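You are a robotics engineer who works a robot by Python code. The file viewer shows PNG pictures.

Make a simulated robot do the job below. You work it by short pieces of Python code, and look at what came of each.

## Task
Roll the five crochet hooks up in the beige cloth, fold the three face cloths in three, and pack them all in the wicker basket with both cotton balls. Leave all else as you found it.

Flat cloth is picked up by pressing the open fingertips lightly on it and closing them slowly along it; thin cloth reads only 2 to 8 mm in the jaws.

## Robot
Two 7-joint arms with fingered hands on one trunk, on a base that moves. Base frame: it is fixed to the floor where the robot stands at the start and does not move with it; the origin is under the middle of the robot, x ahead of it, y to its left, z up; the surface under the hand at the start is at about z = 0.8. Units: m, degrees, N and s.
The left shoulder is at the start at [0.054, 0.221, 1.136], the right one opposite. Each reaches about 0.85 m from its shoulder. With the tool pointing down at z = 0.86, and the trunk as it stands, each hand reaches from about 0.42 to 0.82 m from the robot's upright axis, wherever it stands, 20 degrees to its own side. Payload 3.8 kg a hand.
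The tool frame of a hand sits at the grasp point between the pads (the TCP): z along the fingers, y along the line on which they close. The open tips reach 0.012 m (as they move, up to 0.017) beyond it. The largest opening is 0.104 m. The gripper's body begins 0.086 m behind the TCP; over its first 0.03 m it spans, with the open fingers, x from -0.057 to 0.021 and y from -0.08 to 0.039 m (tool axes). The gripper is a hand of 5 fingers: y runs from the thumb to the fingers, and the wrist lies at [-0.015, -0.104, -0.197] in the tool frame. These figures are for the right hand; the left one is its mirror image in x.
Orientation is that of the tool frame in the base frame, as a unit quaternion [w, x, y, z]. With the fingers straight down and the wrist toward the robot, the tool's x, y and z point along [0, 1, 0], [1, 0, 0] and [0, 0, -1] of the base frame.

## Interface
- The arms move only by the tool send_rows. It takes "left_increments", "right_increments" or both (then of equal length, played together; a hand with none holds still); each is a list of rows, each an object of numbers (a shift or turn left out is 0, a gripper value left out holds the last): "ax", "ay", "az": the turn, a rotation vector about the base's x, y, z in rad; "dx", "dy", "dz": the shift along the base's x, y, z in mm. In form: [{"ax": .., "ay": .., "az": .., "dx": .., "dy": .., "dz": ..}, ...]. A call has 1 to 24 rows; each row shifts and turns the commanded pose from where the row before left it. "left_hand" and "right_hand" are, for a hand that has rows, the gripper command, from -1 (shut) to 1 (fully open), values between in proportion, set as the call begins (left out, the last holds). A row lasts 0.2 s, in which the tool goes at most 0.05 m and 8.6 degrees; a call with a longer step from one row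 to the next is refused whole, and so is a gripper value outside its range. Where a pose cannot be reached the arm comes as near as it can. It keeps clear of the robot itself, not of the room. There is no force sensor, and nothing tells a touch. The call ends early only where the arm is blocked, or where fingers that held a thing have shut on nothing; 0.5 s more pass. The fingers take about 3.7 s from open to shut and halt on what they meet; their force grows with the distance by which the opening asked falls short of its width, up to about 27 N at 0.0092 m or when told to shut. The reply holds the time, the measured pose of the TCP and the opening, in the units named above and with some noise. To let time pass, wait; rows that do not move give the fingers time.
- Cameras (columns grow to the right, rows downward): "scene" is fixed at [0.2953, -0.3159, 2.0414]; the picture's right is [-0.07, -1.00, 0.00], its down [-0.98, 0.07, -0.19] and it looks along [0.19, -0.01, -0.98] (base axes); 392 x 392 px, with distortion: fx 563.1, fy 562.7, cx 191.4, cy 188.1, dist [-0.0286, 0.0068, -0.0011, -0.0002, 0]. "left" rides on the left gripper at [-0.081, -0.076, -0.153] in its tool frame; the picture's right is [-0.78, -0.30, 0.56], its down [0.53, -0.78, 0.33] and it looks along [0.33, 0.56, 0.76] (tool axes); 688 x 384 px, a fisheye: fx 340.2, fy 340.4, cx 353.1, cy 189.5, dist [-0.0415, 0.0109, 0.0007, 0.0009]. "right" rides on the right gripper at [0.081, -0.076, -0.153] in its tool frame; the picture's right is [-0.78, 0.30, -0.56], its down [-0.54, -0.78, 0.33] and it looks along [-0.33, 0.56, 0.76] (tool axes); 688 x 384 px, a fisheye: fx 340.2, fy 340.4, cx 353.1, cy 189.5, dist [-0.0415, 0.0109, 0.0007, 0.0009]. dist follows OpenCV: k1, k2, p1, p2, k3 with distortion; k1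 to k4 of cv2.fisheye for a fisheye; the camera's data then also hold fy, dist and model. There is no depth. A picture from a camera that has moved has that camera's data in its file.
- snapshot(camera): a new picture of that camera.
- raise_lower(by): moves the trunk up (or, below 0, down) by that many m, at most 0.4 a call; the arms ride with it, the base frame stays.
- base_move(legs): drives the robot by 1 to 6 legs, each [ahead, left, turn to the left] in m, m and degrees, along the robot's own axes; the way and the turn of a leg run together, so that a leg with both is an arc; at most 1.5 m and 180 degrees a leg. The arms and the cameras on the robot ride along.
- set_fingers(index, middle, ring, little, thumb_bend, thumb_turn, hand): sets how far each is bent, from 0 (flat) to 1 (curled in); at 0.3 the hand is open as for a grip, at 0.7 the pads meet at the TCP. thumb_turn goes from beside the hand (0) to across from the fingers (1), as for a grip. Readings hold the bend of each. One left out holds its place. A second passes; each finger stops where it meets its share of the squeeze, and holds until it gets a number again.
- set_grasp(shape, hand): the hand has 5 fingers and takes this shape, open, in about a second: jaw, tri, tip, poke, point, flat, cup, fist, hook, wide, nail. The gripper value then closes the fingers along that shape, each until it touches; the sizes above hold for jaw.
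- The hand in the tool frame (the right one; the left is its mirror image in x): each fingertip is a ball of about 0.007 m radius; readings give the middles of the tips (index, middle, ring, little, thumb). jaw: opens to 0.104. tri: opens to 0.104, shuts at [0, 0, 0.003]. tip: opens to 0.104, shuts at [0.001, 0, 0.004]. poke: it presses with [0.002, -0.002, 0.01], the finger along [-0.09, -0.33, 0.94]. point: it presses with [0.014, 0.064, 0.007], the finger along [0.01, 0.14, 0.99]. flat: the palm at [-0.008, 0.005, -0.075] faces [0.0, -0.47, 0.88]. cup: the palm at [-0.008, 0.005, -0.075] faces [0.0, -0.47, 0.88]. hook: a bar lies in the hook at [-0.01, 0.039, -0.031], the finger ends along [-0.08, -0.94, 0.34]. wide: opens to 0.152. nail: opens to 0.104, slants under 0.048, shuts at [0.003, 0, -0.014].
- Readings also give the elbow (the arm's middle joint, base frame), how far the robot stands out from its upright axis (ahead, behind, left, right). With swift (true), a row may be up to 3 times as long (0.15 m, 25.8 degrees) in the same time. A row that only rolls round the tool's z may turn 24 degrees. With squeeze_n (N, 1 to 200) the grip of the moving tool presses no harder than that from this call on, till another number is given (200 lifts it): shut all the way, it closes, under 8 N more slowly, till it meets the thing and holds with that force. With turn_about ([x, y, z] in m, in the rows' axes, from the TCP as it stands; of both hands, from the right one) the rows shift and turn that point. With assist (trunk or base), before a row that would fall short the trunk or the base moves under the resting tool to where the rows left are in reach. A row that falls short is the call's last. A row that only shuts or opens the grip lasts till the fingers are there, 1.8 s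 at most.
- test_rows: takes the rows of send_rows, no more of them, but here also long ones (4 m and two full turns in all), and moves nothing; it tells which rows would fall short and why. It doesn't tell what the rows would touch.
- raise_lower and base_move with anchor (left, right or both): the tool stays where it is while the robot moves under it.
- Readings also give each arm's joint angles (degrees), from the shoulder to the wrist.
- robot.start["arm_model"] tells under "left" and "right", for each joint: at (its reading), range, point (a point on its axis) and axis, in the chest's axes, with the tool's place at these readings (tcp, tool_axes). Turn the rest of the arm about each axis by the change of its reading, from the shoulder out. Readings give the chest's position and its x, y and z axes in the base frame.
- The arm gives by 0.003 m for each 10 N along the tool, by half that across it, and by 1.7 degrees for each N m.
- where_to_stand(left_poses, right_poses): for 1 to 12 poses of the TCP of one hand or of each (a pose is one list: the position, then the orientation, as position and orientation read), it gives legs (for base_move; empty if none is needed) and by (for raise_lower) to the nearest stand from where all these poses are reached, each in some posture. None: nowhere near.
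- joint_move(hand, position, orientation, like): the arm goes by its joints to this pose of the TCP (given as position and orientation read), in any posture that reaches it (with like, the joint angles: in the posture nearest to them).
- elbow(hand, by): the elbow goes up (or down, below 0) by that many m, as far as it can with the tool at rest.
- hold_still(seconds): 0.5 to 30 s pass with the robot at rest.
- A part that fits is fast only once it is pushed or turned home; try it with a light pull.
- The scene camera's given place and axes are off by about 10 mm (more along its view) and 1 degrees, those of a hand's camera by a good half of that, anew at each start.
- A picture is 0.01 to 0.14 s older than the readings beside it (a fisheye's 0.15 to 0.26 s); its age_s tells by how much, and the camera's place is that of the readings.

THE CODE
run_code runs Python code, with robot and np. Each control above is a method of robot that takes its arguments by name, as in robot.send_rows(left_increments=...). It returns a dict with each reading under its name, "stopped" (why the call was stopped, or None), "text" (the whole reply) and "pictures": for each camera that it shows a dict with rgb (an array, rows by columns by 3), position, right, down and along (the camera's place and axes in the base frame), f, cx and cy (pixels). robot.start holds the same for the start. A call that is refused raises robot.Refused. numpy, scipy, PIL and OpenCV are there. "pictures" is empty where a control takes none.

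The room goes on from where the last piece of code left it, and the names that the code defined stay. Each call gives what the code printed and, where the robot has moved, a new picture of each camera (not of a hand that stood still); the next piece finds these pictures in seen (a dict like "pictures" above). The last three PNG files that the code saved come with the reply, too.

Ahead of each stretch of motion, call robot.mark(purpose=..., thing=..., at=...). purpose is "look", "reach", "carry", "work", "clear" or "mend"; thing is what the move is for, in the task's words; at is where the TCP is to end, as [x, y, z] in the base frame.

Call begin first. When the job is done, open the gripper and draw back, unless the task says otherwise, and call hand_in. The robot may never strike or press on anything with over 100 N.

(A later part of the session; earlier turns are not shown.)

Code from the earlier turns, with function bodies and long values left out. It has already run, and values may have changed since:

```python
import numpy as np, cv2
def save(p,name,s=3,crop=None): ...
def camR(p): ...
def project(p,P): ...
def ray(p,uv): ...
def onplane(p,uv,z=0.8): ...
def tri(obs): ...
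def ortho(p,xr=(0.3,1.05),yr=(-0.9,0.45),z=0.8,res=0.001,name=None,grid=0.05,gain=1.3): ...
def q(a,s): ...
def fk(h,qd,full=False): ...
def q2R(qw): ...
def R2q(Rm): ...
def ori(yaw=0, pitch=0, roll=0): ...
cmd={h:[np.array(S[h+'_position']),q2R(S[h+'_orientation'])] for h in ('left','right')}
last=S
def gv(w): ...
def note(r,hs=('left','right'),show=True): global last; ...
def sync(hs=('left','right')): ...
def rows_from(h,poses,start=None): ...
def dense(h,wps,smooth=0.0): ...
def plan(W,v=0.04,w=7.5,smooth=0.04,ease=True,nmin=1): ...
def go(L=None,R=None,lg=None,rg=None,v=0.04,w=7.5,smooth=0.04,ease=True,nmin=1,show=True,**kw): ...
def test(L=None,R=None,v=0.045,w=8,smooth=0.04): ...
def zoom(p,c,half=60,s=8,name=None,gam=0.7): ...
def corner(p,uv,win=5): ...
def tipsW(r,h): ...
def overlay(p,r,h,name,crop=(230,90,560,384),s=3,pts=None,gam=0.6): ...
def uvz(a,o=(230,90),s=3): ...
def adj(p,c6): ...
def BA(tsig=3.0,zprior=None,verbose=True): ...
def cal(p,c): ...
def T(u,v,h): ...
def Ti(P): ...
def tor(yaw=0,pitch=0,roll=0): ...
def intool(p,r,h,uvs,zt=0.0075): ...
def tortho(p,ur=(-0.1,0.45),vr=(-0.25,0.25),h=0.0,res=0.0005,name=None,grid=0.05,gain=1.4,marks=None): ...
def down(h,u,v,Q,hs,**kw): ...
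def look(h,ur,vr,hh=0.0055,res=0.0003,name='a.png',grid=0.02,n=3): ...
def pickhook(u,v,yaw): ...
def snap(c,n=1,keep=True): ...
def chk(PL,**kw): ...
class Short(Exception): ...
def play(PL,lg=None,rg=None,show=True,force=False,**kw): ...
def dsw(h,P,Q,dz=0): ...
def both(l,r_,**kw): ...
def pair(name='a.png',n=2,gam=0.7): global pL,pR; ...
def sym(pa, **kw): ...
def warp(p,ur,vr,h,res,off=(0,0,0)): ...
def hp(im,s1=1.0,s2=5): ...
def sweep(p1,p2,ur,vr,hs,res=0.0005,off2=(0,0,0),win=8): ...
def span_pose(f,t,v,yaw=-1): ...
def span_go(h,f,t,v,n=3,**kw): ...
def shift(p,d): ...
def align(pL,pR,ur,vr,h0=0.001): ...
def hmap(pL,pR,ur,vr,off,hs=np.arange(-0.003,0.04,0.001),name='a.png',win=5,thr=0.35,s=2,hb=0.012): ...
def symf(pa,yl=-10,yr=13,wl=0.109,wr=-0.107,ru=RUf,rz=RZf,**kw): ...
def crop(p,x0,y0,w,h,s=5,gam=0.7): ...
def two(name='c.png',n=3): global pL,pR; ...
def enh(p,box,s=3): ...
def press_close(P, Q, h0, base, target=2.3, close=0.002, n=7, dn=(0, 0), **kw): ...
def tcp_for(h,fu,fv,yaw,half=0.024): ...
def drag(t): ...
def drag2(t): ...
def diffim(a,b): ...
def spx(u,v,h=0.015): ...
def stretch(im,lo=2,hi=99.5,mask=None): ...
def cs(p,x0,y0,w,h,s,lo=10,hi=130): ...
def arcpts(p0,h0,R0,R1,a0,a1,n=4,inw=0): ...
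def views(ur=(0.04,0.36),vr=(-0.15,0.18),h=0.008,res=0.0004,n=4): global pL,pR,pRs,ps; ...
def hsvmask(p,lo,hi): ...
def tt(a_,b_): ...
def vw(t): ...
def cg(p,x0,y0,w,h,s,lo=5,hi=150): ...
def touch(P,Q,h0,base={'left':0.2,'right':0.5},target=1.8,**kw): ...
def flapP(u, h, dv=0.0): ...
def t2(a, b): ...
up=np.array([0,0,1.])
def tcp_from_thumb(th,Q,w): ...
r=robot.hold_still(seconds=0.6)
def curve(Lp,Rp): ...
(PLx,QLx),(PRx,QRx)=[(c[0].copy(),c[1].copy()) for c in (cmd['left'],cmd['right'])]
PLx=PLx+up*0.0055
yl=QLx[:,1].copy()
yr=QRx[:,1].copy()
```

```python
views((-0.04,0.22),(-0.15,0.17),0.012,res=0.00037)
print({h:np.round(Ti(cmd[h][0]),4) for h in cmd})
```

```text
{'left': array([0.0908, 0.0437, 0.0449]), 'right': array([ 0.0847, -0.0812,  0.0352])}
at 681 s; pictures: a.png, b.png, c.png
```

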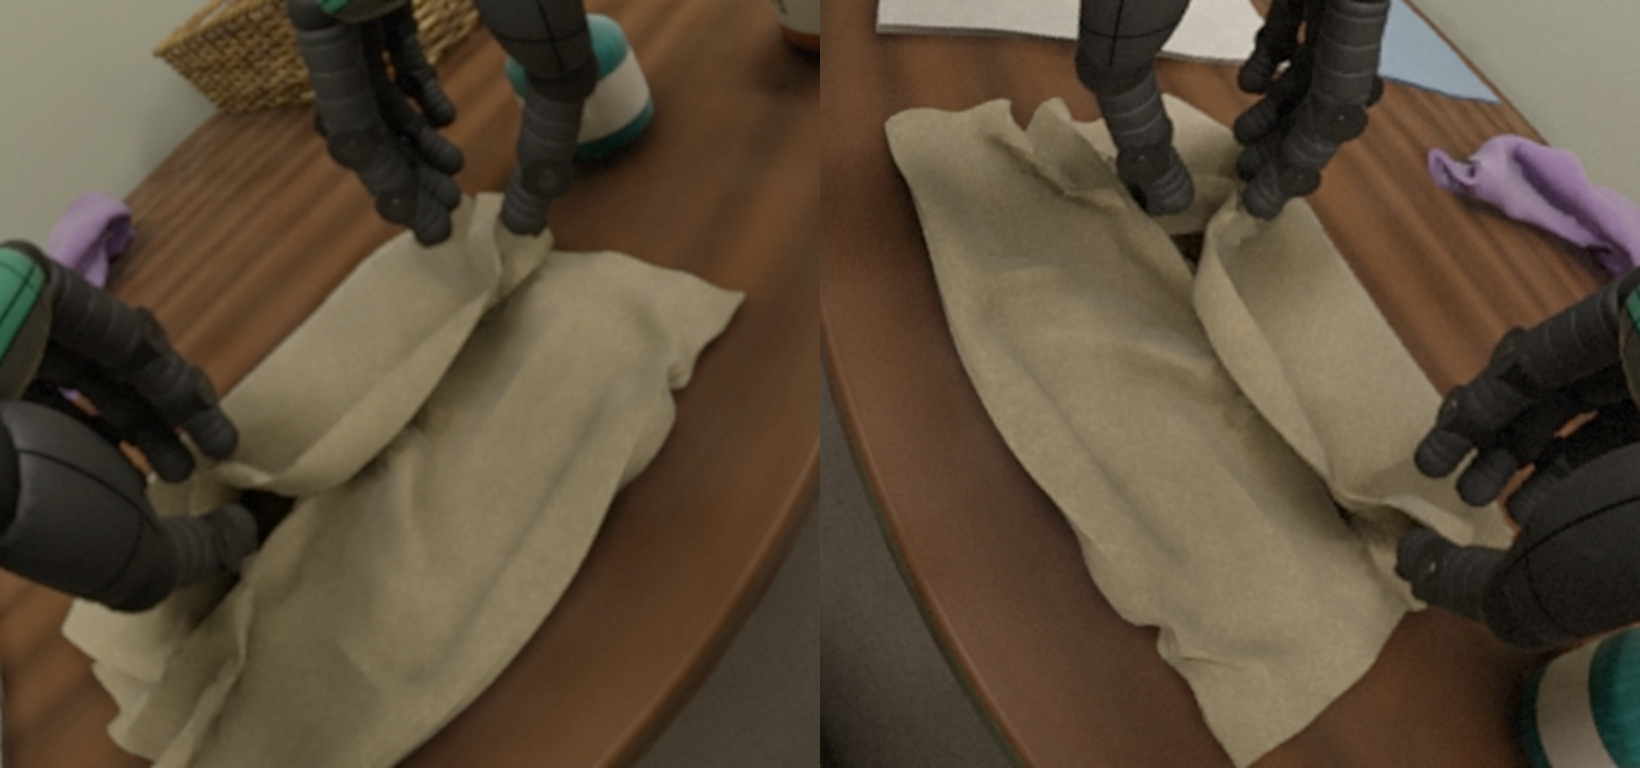

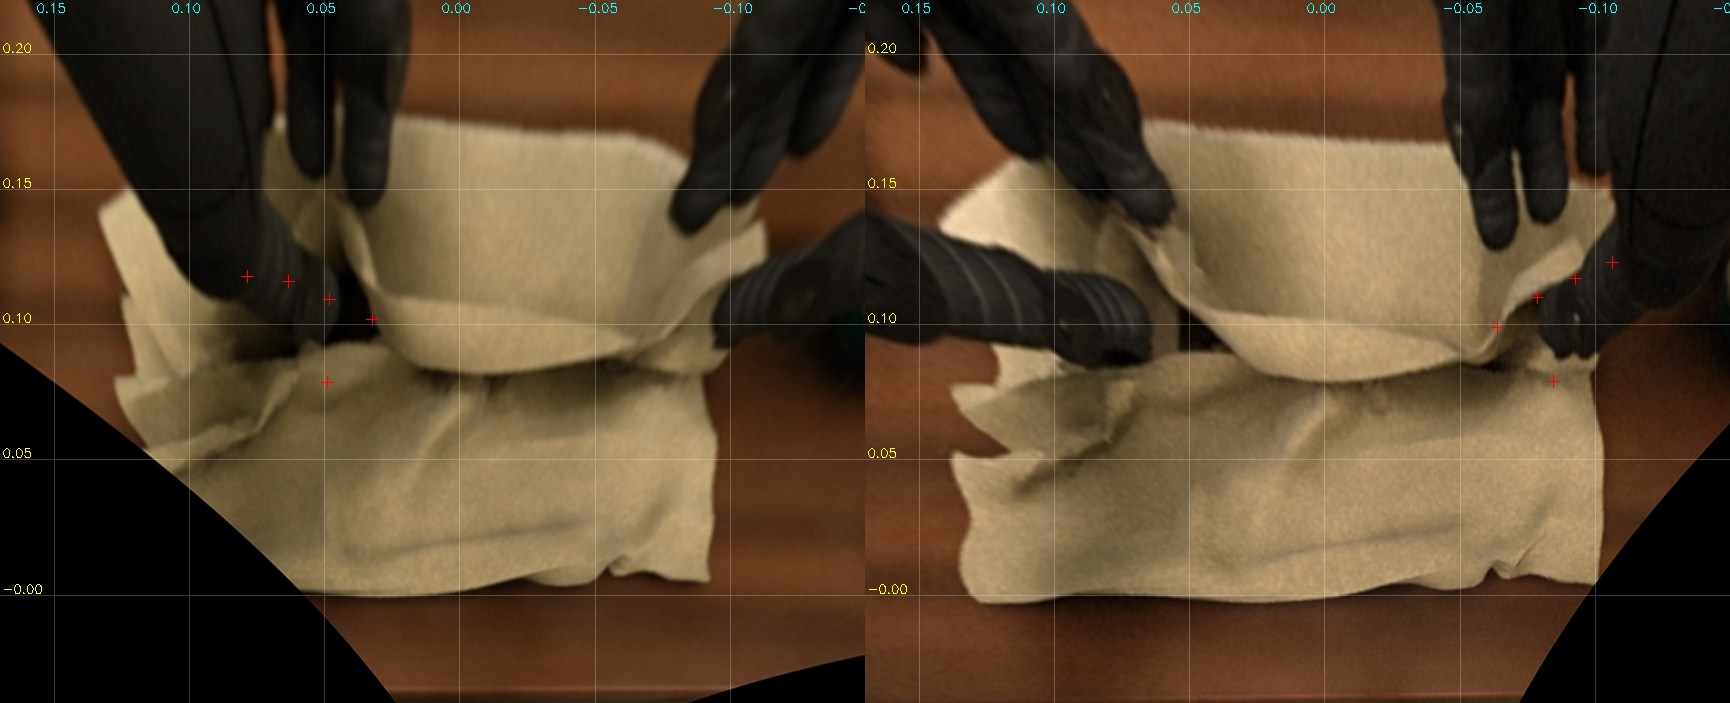

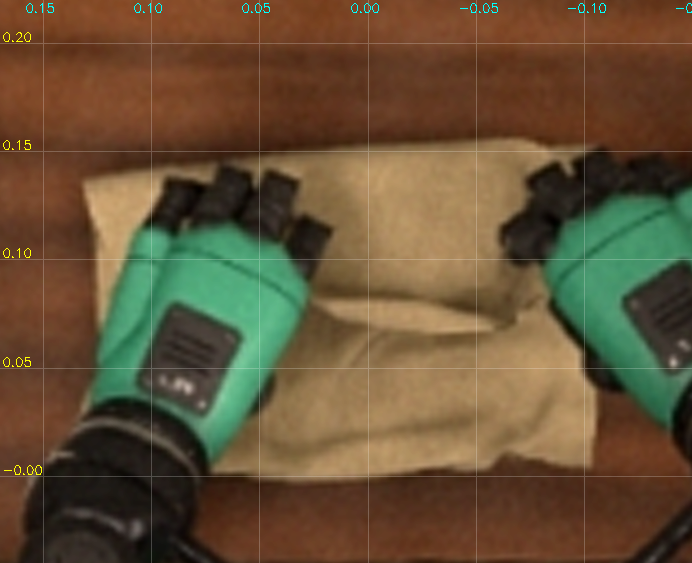

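```python
Q={'left':tor(-15,-1,0),'right':tor(15,-1,0)}
P={'left':(0.012,0.108),'right':(0.011,-0.088)}
robot.mark(purpose='reach',thing='beige cloth, near corners',at=list(T(*P['left'],0.012)))
go(L=[(T(0.082,0.049,0.066),tor(-23,-20,0)),(T(0.03,0.095,0.062),tor(-17,-6,0)),(T(*P['left'],0.038),Q['left'])],
   R=[(T(0.076,-0.084,0.056),tor(30,-15,0)),(T(0.026,-0.088,0.052),tor(18,-5,0)),(T(*P['right'],0.03),Q['right'])],lg=gv(0.034),rg=gv(0.034),v=0.022,w=6,smooth=0.02)
views((-0.04,0.20),(-0.15,0.17),0.004,res=0.00037)
```

```text
left t 682.5 p [ 0.4373 -0.3     0.8395] err mm [-0.1  0.6 -0.5] rot [-0.1 -0.1 -0.1] w 0.0327 q [95.2, 57.8, -109.7, 140.1, 32.3, -67.5, 82.0]
right t 682.5 p [ 0.4104 -0.4949  0.8322] err mm [ 0.3 -0.2  0.2] rot [-0.1  0.  -0. ] w 0.0324 q [19.6, 41.7, -37.4, 139.6, 17.5, -85.4, 41.1]
at 682 s; pictures: scene, right, left, a.png, b.png, c.png
```

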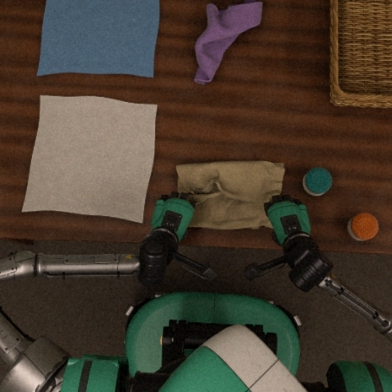

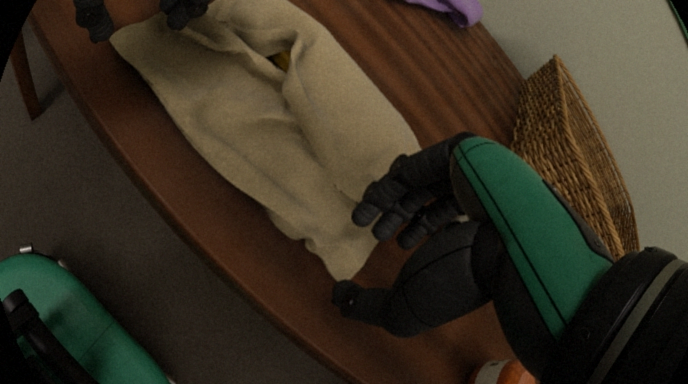

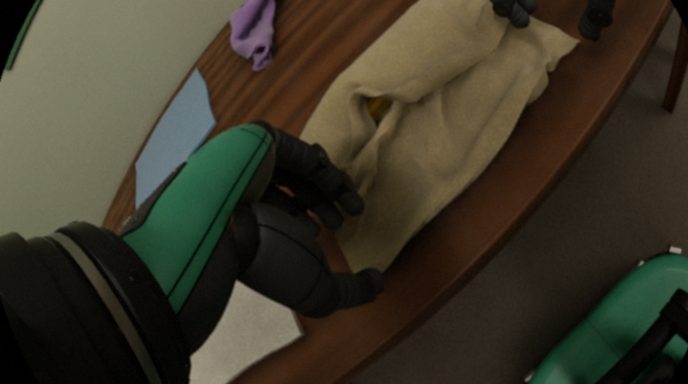

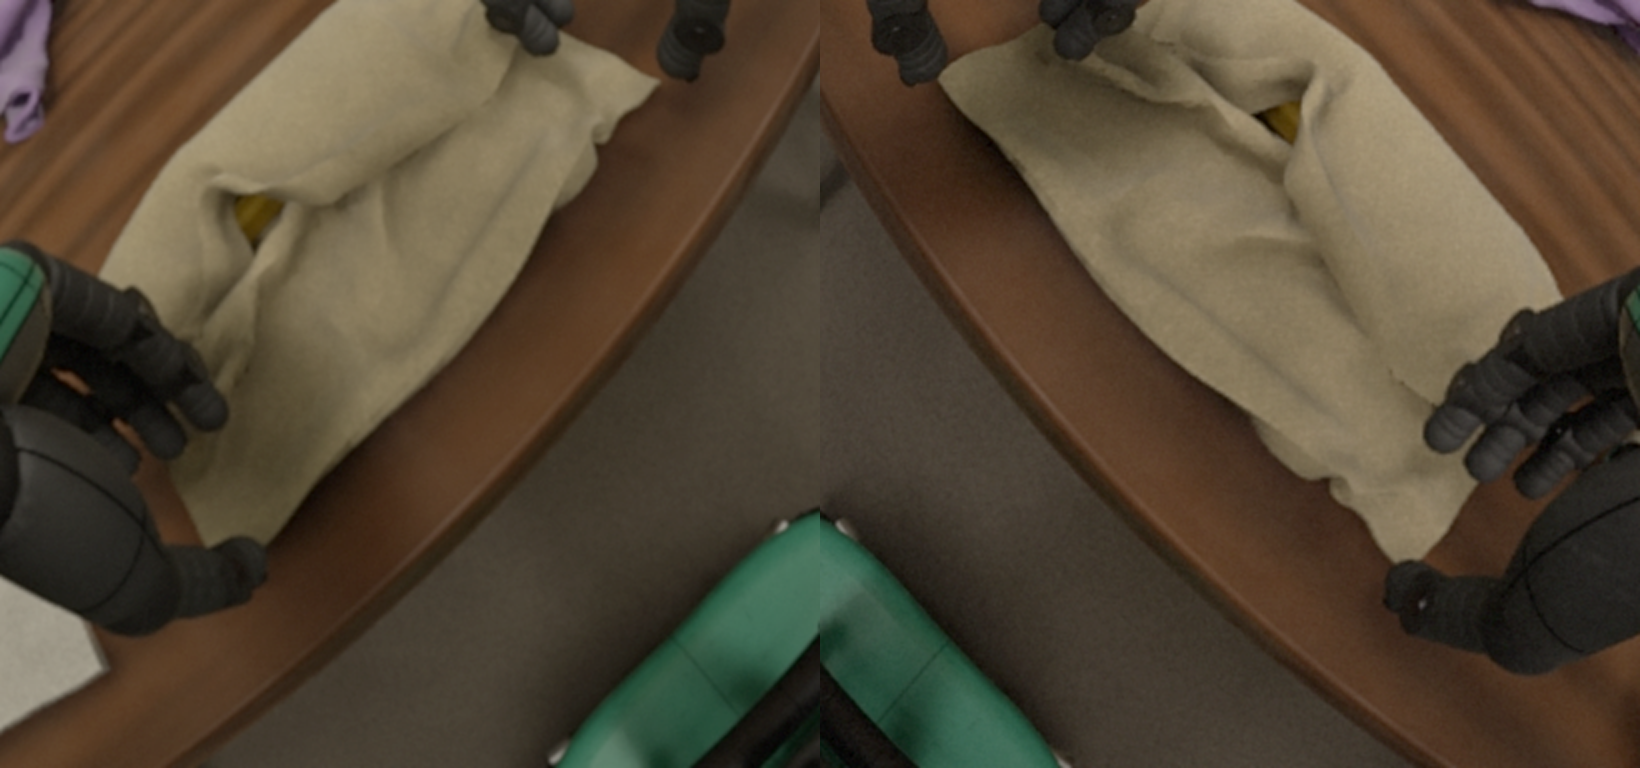

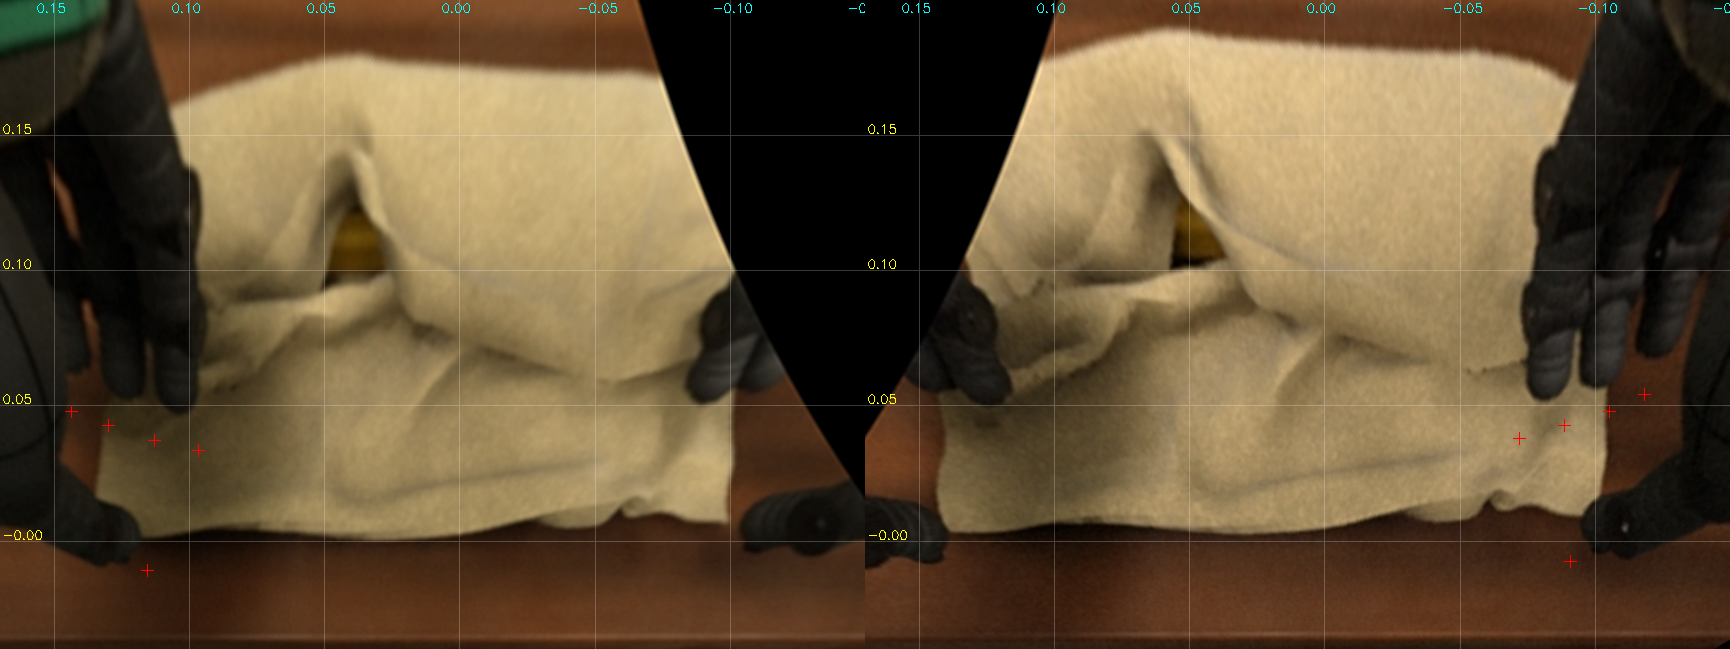

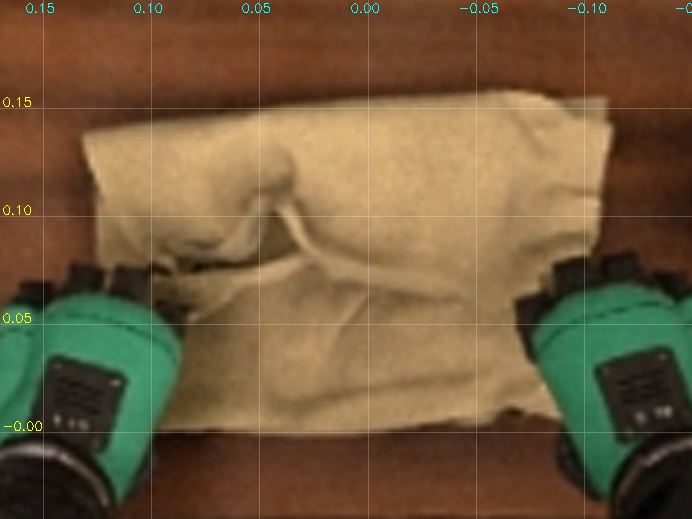

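```python
P={'left':(0.010,0.111),'right':(0.011,-0.089)}
go(L=[(T(*P['left'],0.017),Q['left'])],R=[(T(*P['right'],0.010),Q['right'])],nmin=2,show=False)
press_close(P,Q,{'left':0.0108,'right':0.0035},{'left':-0.5,'right':0.2},target=2.3,close=0.002)
views((-0.04,0.20),(-0.15,0.17),0.004,res=0.00037)
```

```text
press {'left': np.float64(1.7), 'right': np.float64(2.7)} {'left': 0.0108, 'right': 0.0035}
left t 687.5 p [ 0.4354 -0.2971  0.8139] err mm [-0.4  0.2  1.7] rot [ 0.1 -0.3 -0.1] w 0.0 q [91.4, 57.3, -111.4, 138.3, 26.8, -66.1, 83.4]
right t 687.5 p [ 0.4103 -0.4951  0.8092] err mm [0.3 0.6 3.3] rot [-0.1 -0.2  0.1] w 0.0 q [17.0, 42.3, -38.6, 137.4, 14.7, -81.0, 41.2]
left [[-0.007, -0.0008, 0.0034], [0.0109, -0.0011, 0.0044], [0.0278, 0.0, 0.0005], [0.0432, 0.002, -0.0124], [0.0011, 0.0004, 0.0024]]
right [[0.0073, 0.0012, 0.0038], [-0.0105, 0.0005, 0.0041], [-0.0268, -0.0002, 0.0], [-0.0419, 0.002, -0.0115], [-0.0016, -0.001, 0.002]]
at 688 s; pictures: scene, right, left, a.png, b.png, c.png
```

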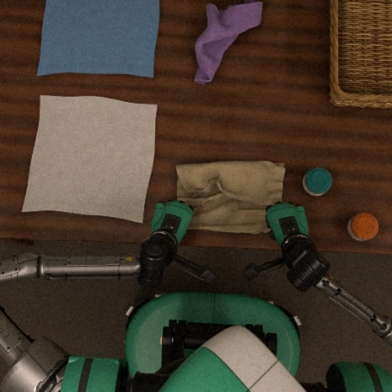

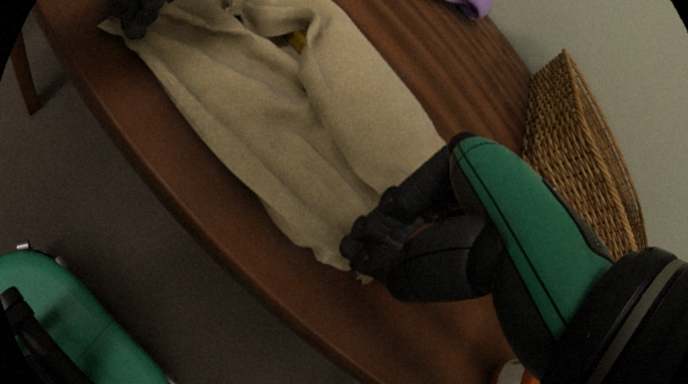

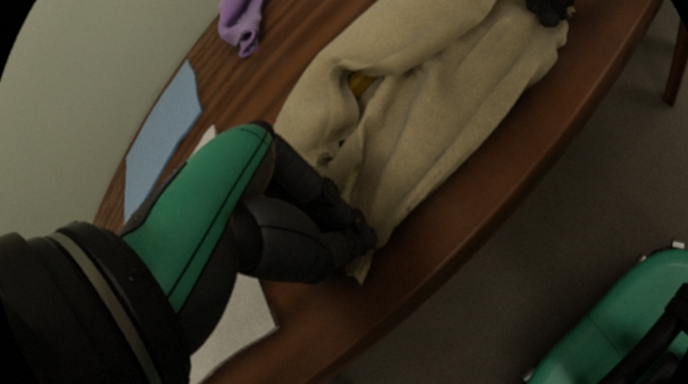

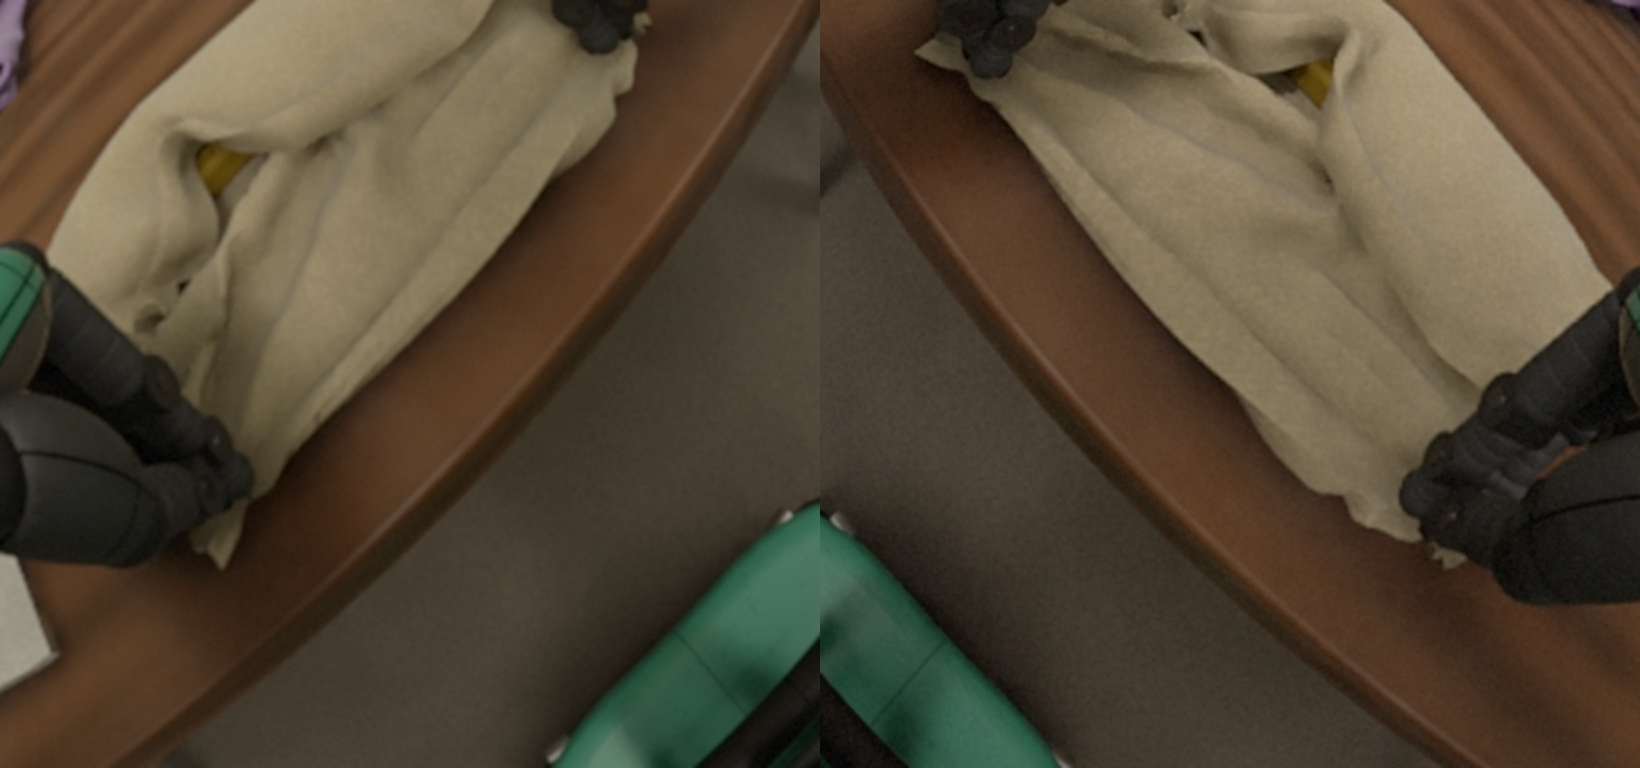

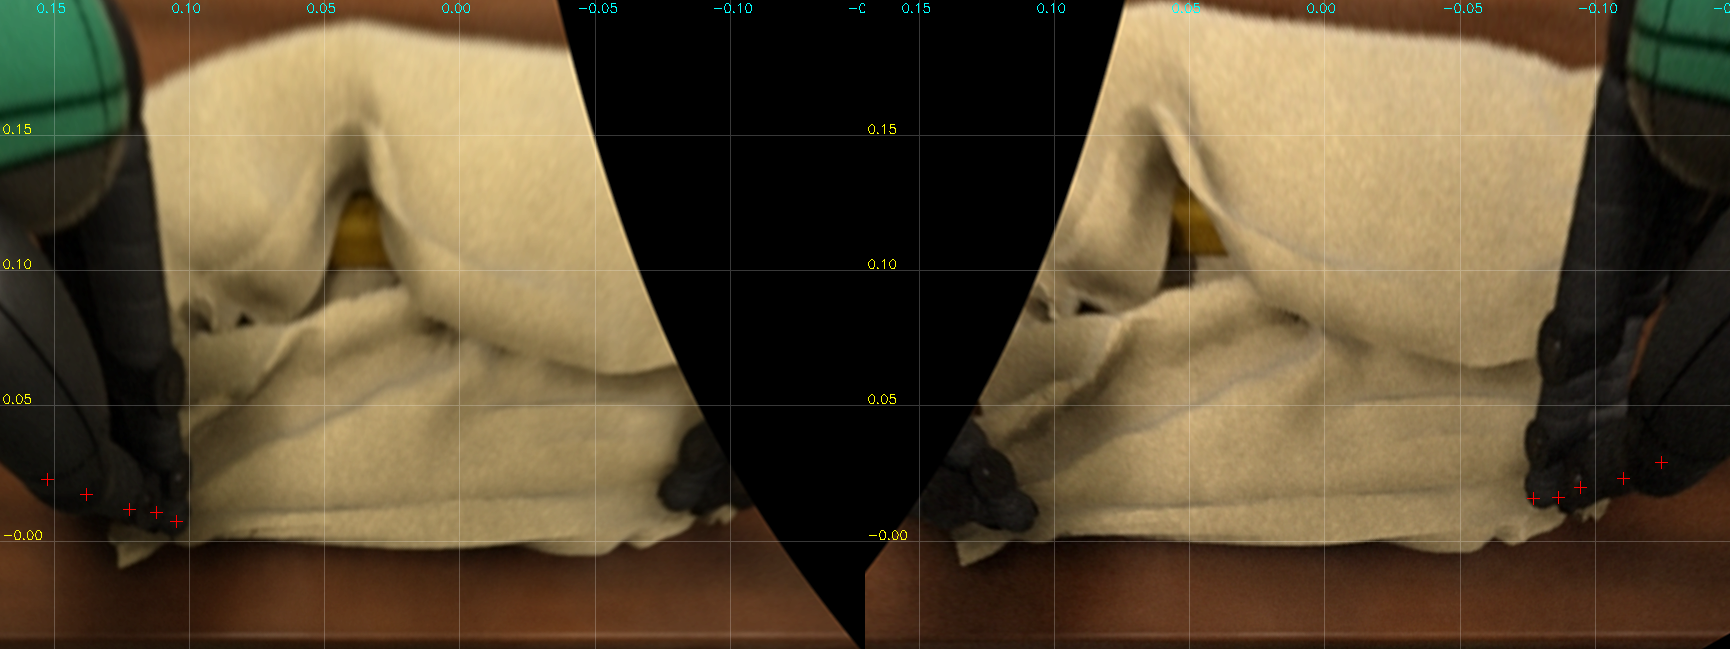

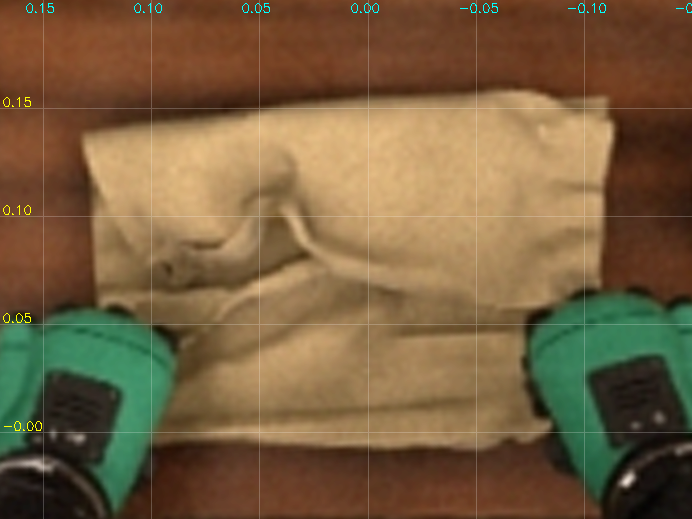

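```python
go(L=[(T(0.012,0.111,0.027),Q['left'])],R=[(T(0.013,-0.089,0.020),Q['right'])],nmin=3)
print(last['left_fingertips'][4],last['right_fingertips'][4])
views((-0.04,0.20),(-0.15,0.17),0.004,res=0.00037)
```

```text
left t 688.6 p [ 0.4374 -0.2975  0.8294] err mm [-0.4  0.1  0.4] rot [-0.1 -0.1 -0.1] w 0.0 q [94.6, 57.9, -111.3, 139.5, 30.2, -66.5, 82.7]
right t 688.6 p [ 0.4123 -0.496   0.8227] err mm [ 0.3 -0.1  0.7] rot [-0.1  0.   0.1] w 0.0 q [18.6, 41.9, -37.7, 138.5, 16.6, -83.6, 40.8]
[0.0011, 0.0004, 0.0024] [-0.001, -0.0013, 0.0027]
at 690 s; pictures: scene, right, left, a.png, b.png, c.png
```

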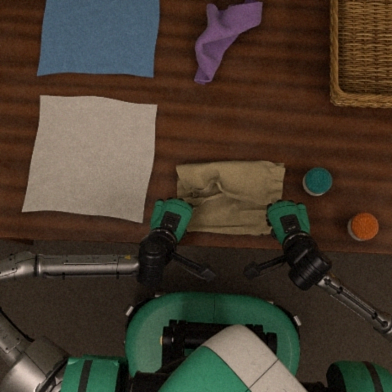

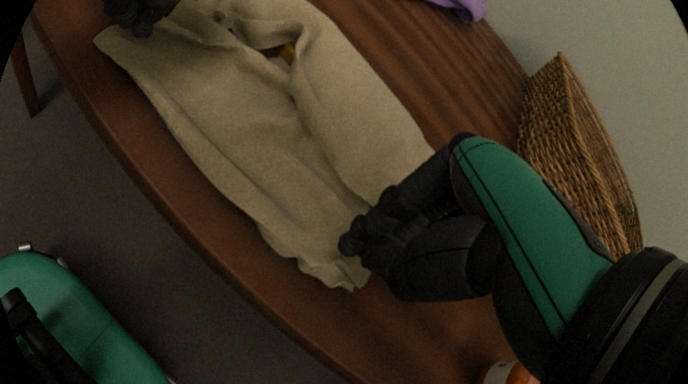

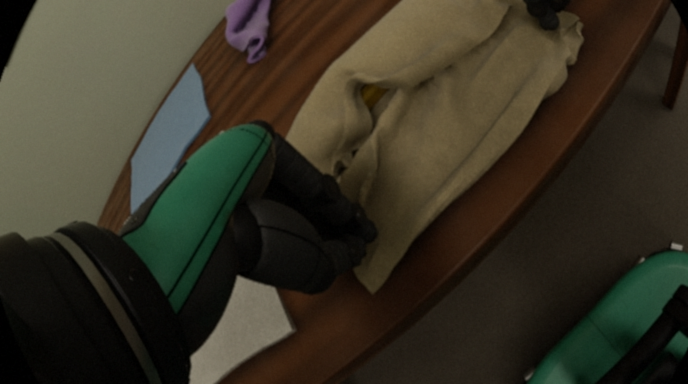

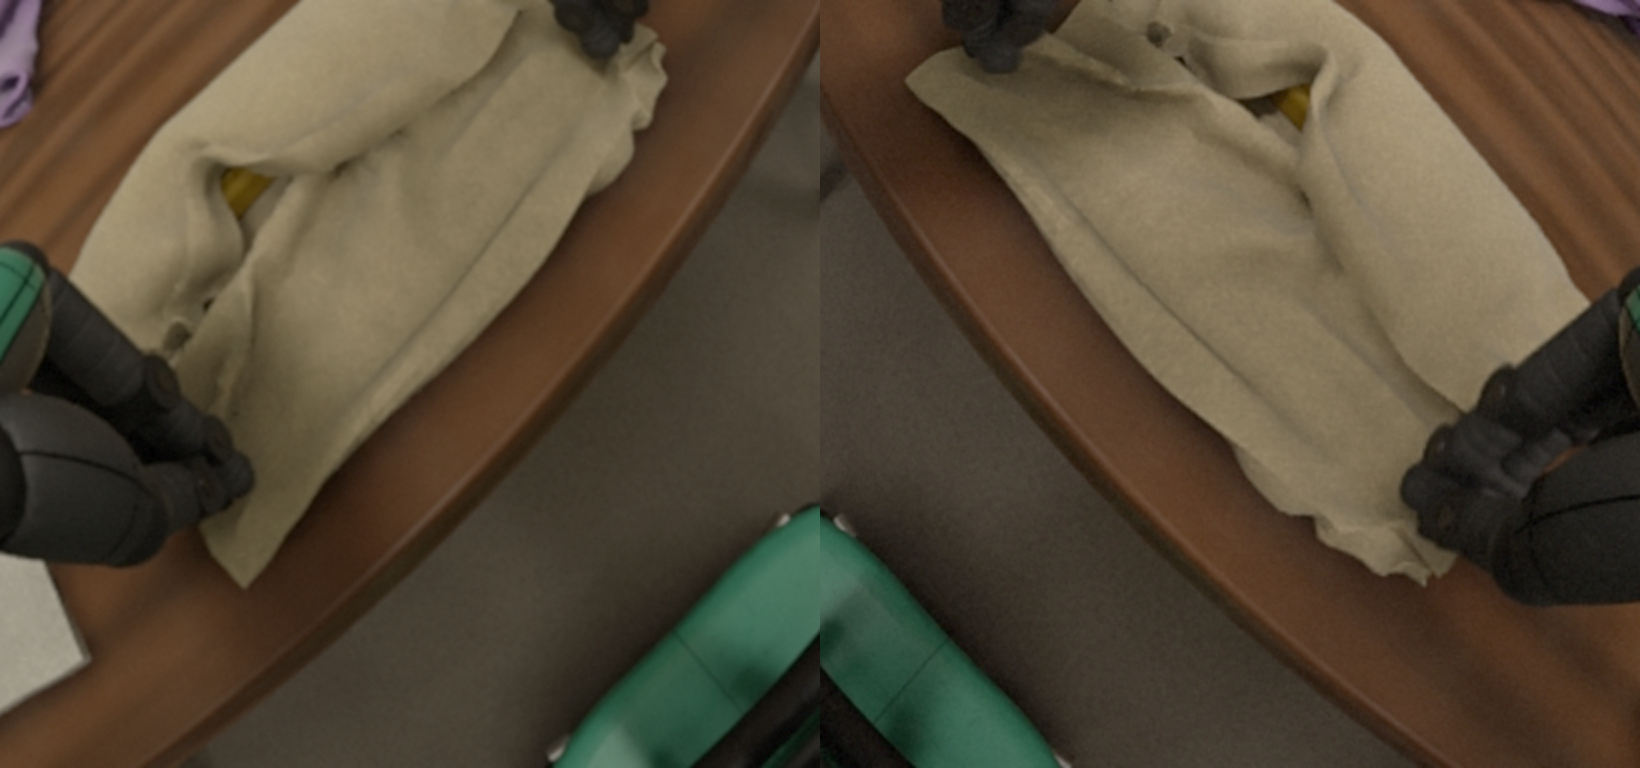

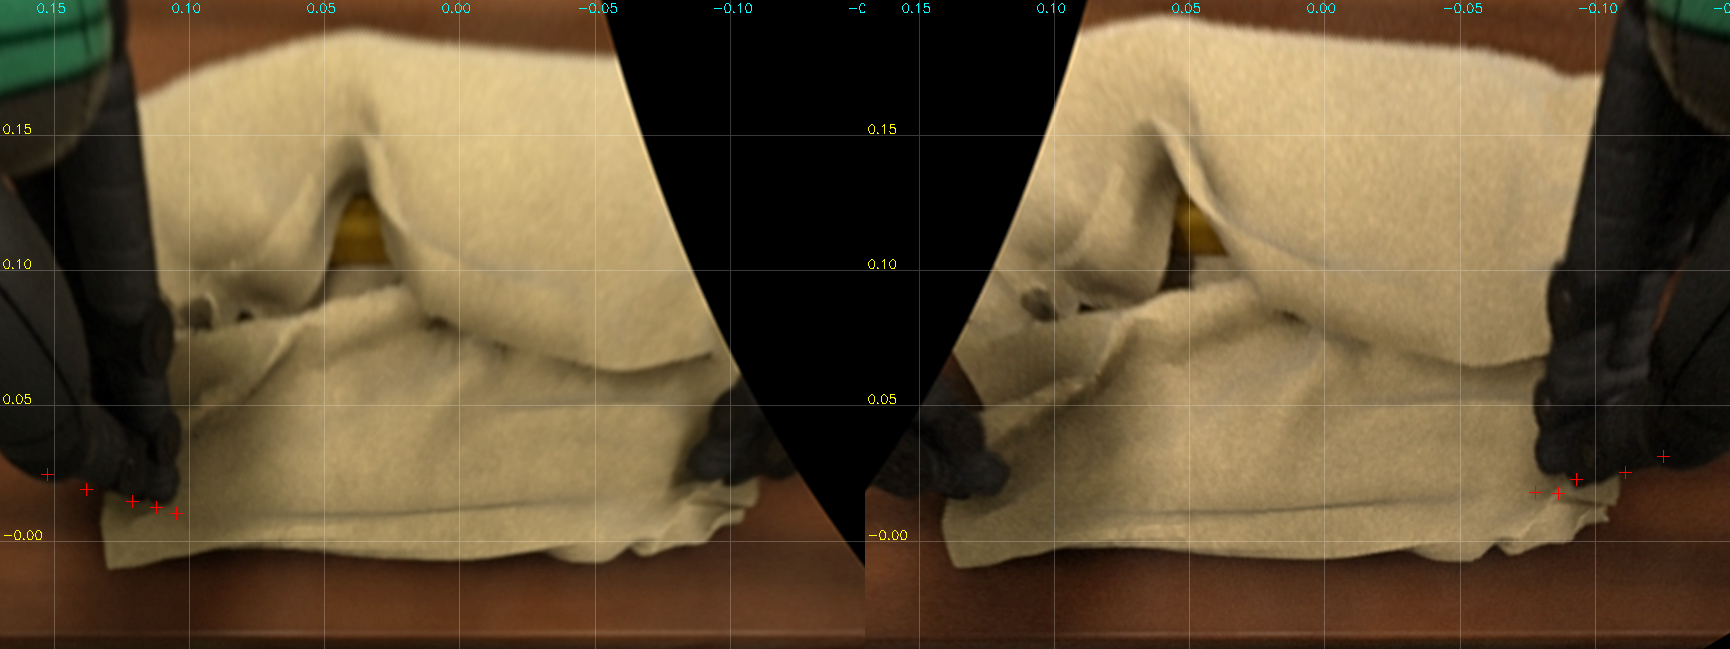

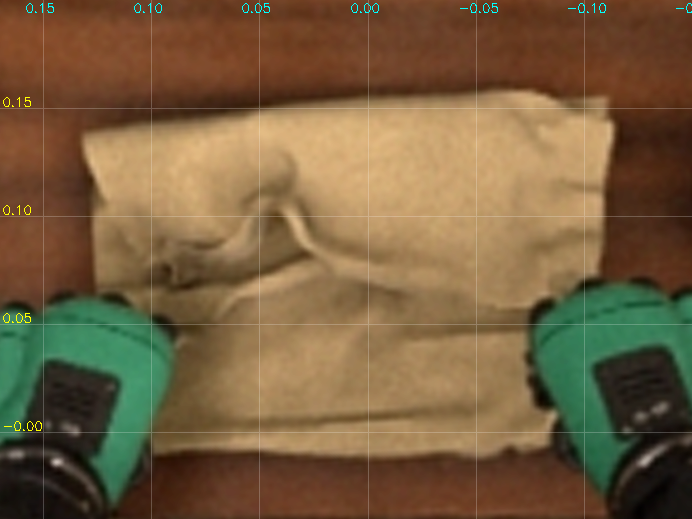

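```python
Q={'left':tor(-15,-2.5,0),'right':tor(11,-2.5,0)}
P={'left':(0.0215,0.107),'right':(0.024,-0.087)}
robot.mark(purpose='mend',thing='beige cloth, near corners',at=list(T(*P['left'],0.011)))
go(L=[(T(*P['left'],0.025),Q['left'])],R=[(T(*P['right'],0.018),Q['right'])],lg=gv(0.034),rg=gv(0.032),nmin=6,show=False)
go(L=[(T(*P['left'],0.016),Q['left'])],R=[(T(*P['right'],0.009),Q['right'])],nmin=2,show=False)
print([np.round(Ti(x),4) for x in tipsW(last,'left')]);print([np.round(Ti(x),4) for x in tipsW(last,'right')])
press_close(P,Q,{'left':0.0102,'right':0.0038},{'left':-0.5,'right':0.2},target=2.4,close=0.002)
views((-0.04,0.20),(-0.15,0.17),0.004,res=0.00037)
```

```text
[array([0.0443, 0.0964, 0.0133]), array([0.048 , 0.1119, 0.013 ]), array([0.0523, 0.1275, 0.017 ]), array([0.0579, 0.1414, 0.0303]), array([-0.0017,  0.1145,  0.0123])]
[array([ 0.0447, -0.078 ,  0.005 ]), array([ 0.0486, -0.0931,  0.0064]), array([ 0.0533, -0.1088,  0.0102]), array([ 0.0577, -0.1237,  0.0224]), array([ 0.0002, -0.0921,  0.0052])]
press {'left': np.float64(3.4), 'right': np.float64(3.0)} {'left': 0.0102, 'right': 0.0038}
left t 694.5 p [ 0.4461 -0.3027  0.8155] err mm [-0.5  0.1  2.3] rot [ 0.  -0.2 -0.2] w 0.0 q [91.8, 56.3, -111.5, 136.8, 25.7, -65.3, 84.1]
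right t 694.5 p [ 0.4225 -0.4948  0.8093] err mm [-0.6  0.6  2.9] rot [0.1 0.1 0. ] w 0.0 q [17.8, 39.8, -39.2, 135.8, 11.1, -82.4, 43.9]
left [[-0.0064, 0.0012, 0.0041], [0.0111, 0.0031, 0.0051], [0.0272, -0.0004, -0.0001], [0.0422, 0.0016, -0.0115], [-0.0009, -0.0128, 0.0035]]
right [[0.0056, 0.0019, 0.0042], [-0.0116, 0.0009, 0.0052], [-0.027, 0.0024, 0.0006], [-0.0426, 0.0019, -0.0112], [-0.0007, -0.0115, 0.0041]]
at 696 s; pictures: scene, right, left, a.png, b.png, c.png
```

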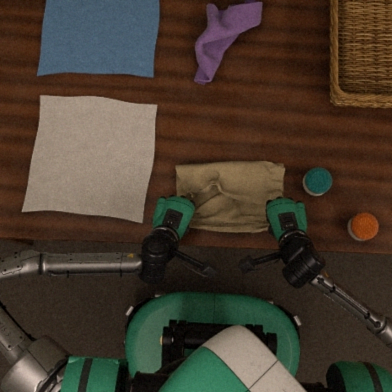

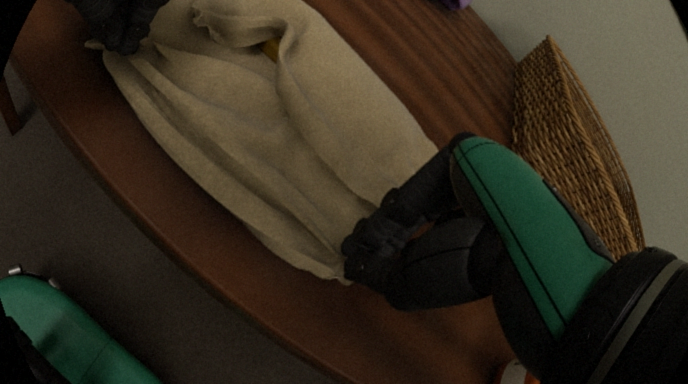

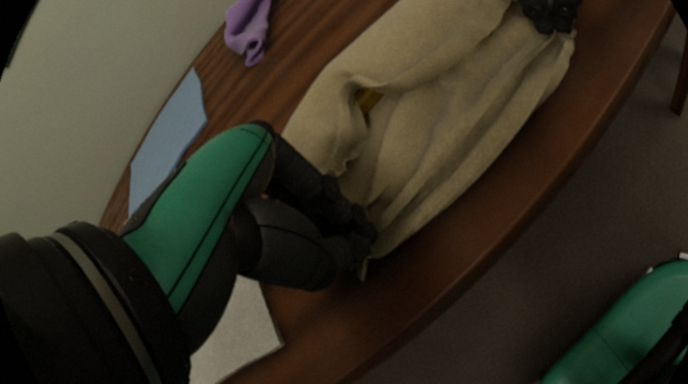

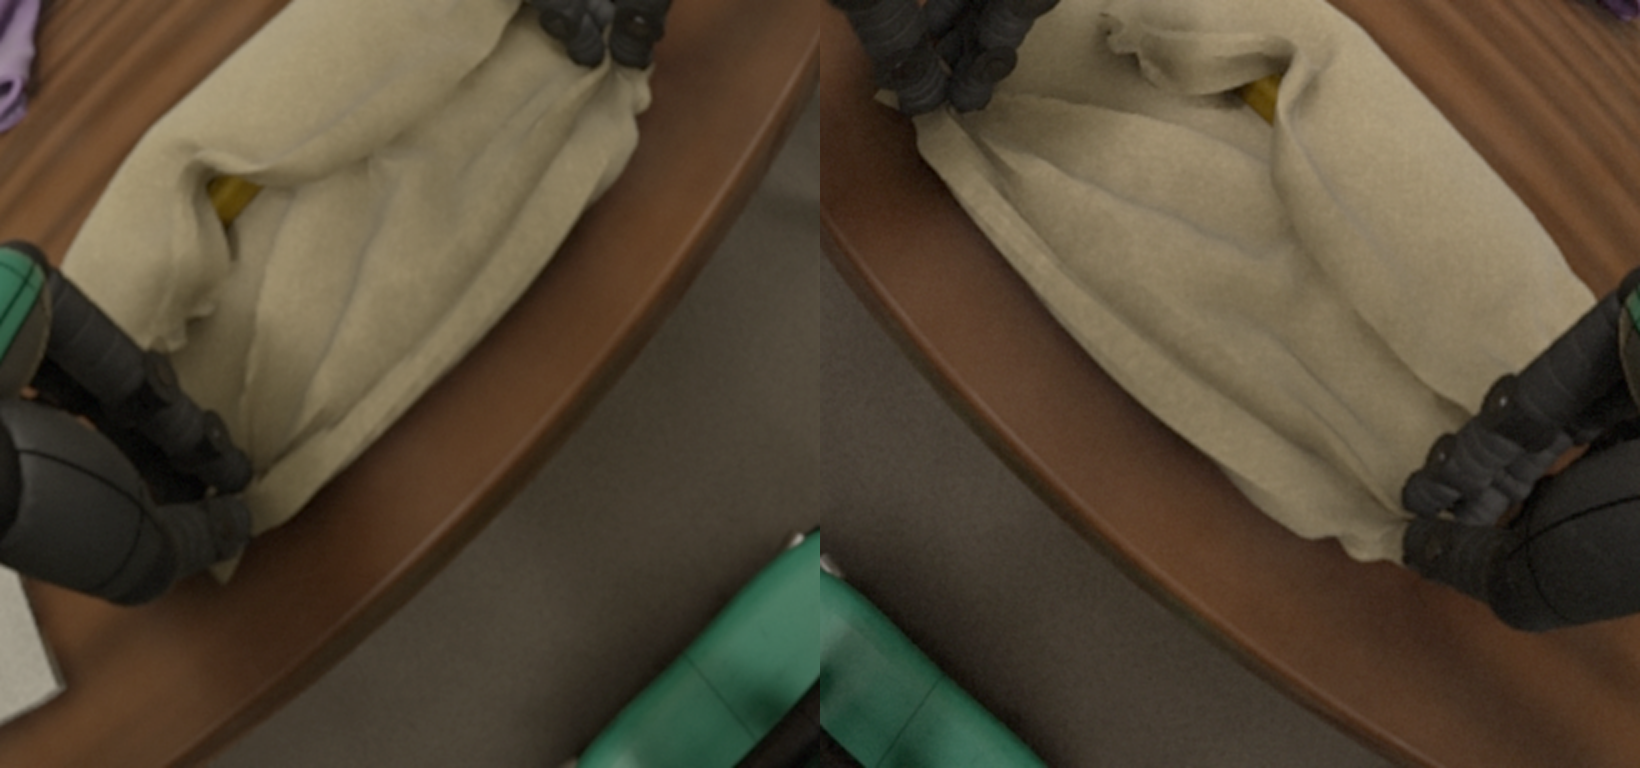

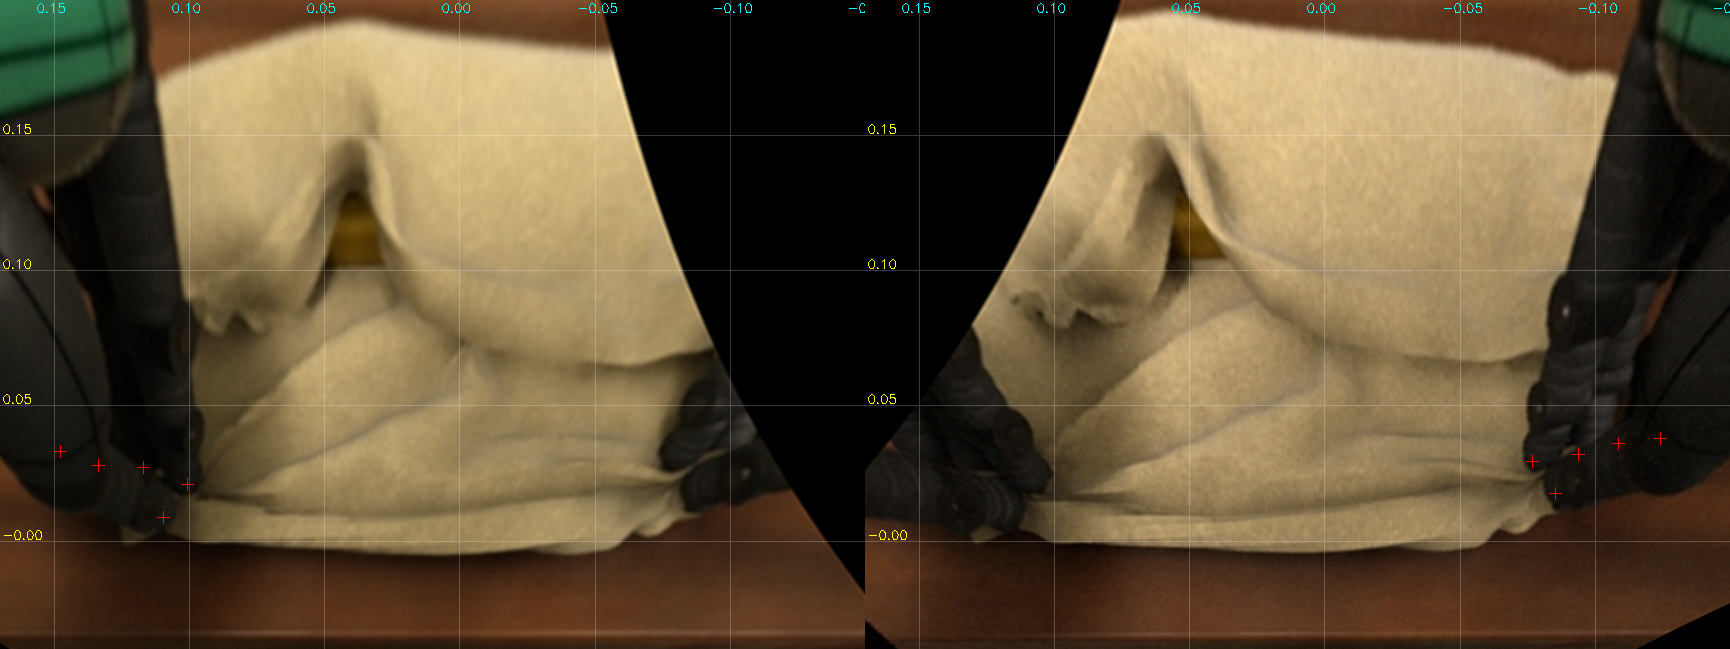

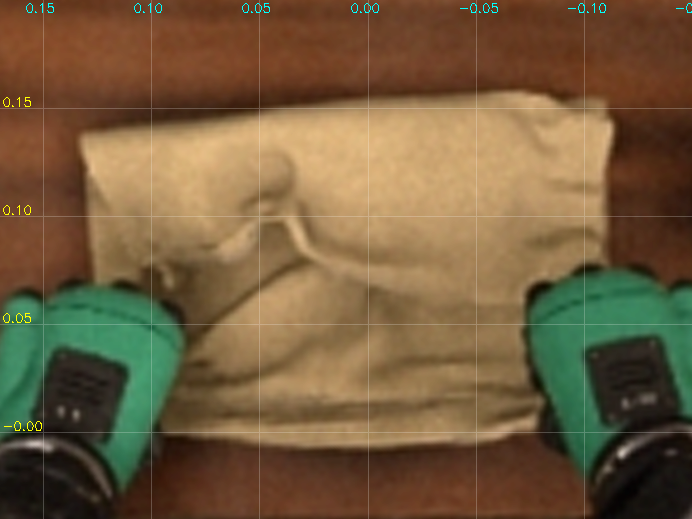

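```python
def tailP(u,h,p=-2.5):
    return (T(u-0.003,0.107,h+0.008),tor(-15,p,0)),(T(u-0.001,-0.087,h+0.001),tor(11,p,0))
robot.mark(purpose='work',thing='beige cloth: second turn over the bundle',at=list(T(0.10,0.107,0.105)))
W=[tailP(0.024,0.025),tailP(0.042,0.062),tailP(0.075,0.088),tailP(0.095,0.099)]
go(L=[w[0] for w in W],R=[w[1] for w in W],v=0.01,smooth=0.02)
print(last['left_fingertips'][4],last['right_fingertips'][4])
views((0.0,0.24),(-0.15,0.17),0.02,res=0.00037)
```

```text
left t 699.2 p [ 0.5167 -0.3127  0.9088] err mm [ 0.2 -0.4 -0.2] rot [-0.2 -0.1 -0.2] w 0.0 q [103.2, 54.9, -101.7, 128.8, 49.8, -64.3, 70.1]
right t 699.2 p [ 0.4928 -0.5052  0.9025] err mm [ 0.3 -0.4  0.5] rot [ 0.   0.1 -0.1] w 0.0 q [36.5, 31.0, -33.4, 128.2, 23.7, -95.3, 36.6]
[-0.002, -0.0023, 0.0007] [-0.0013, -0.0058, 0.0026]
at 701 s; pictures: scene, right, left, a.png, b.png, c.png
```

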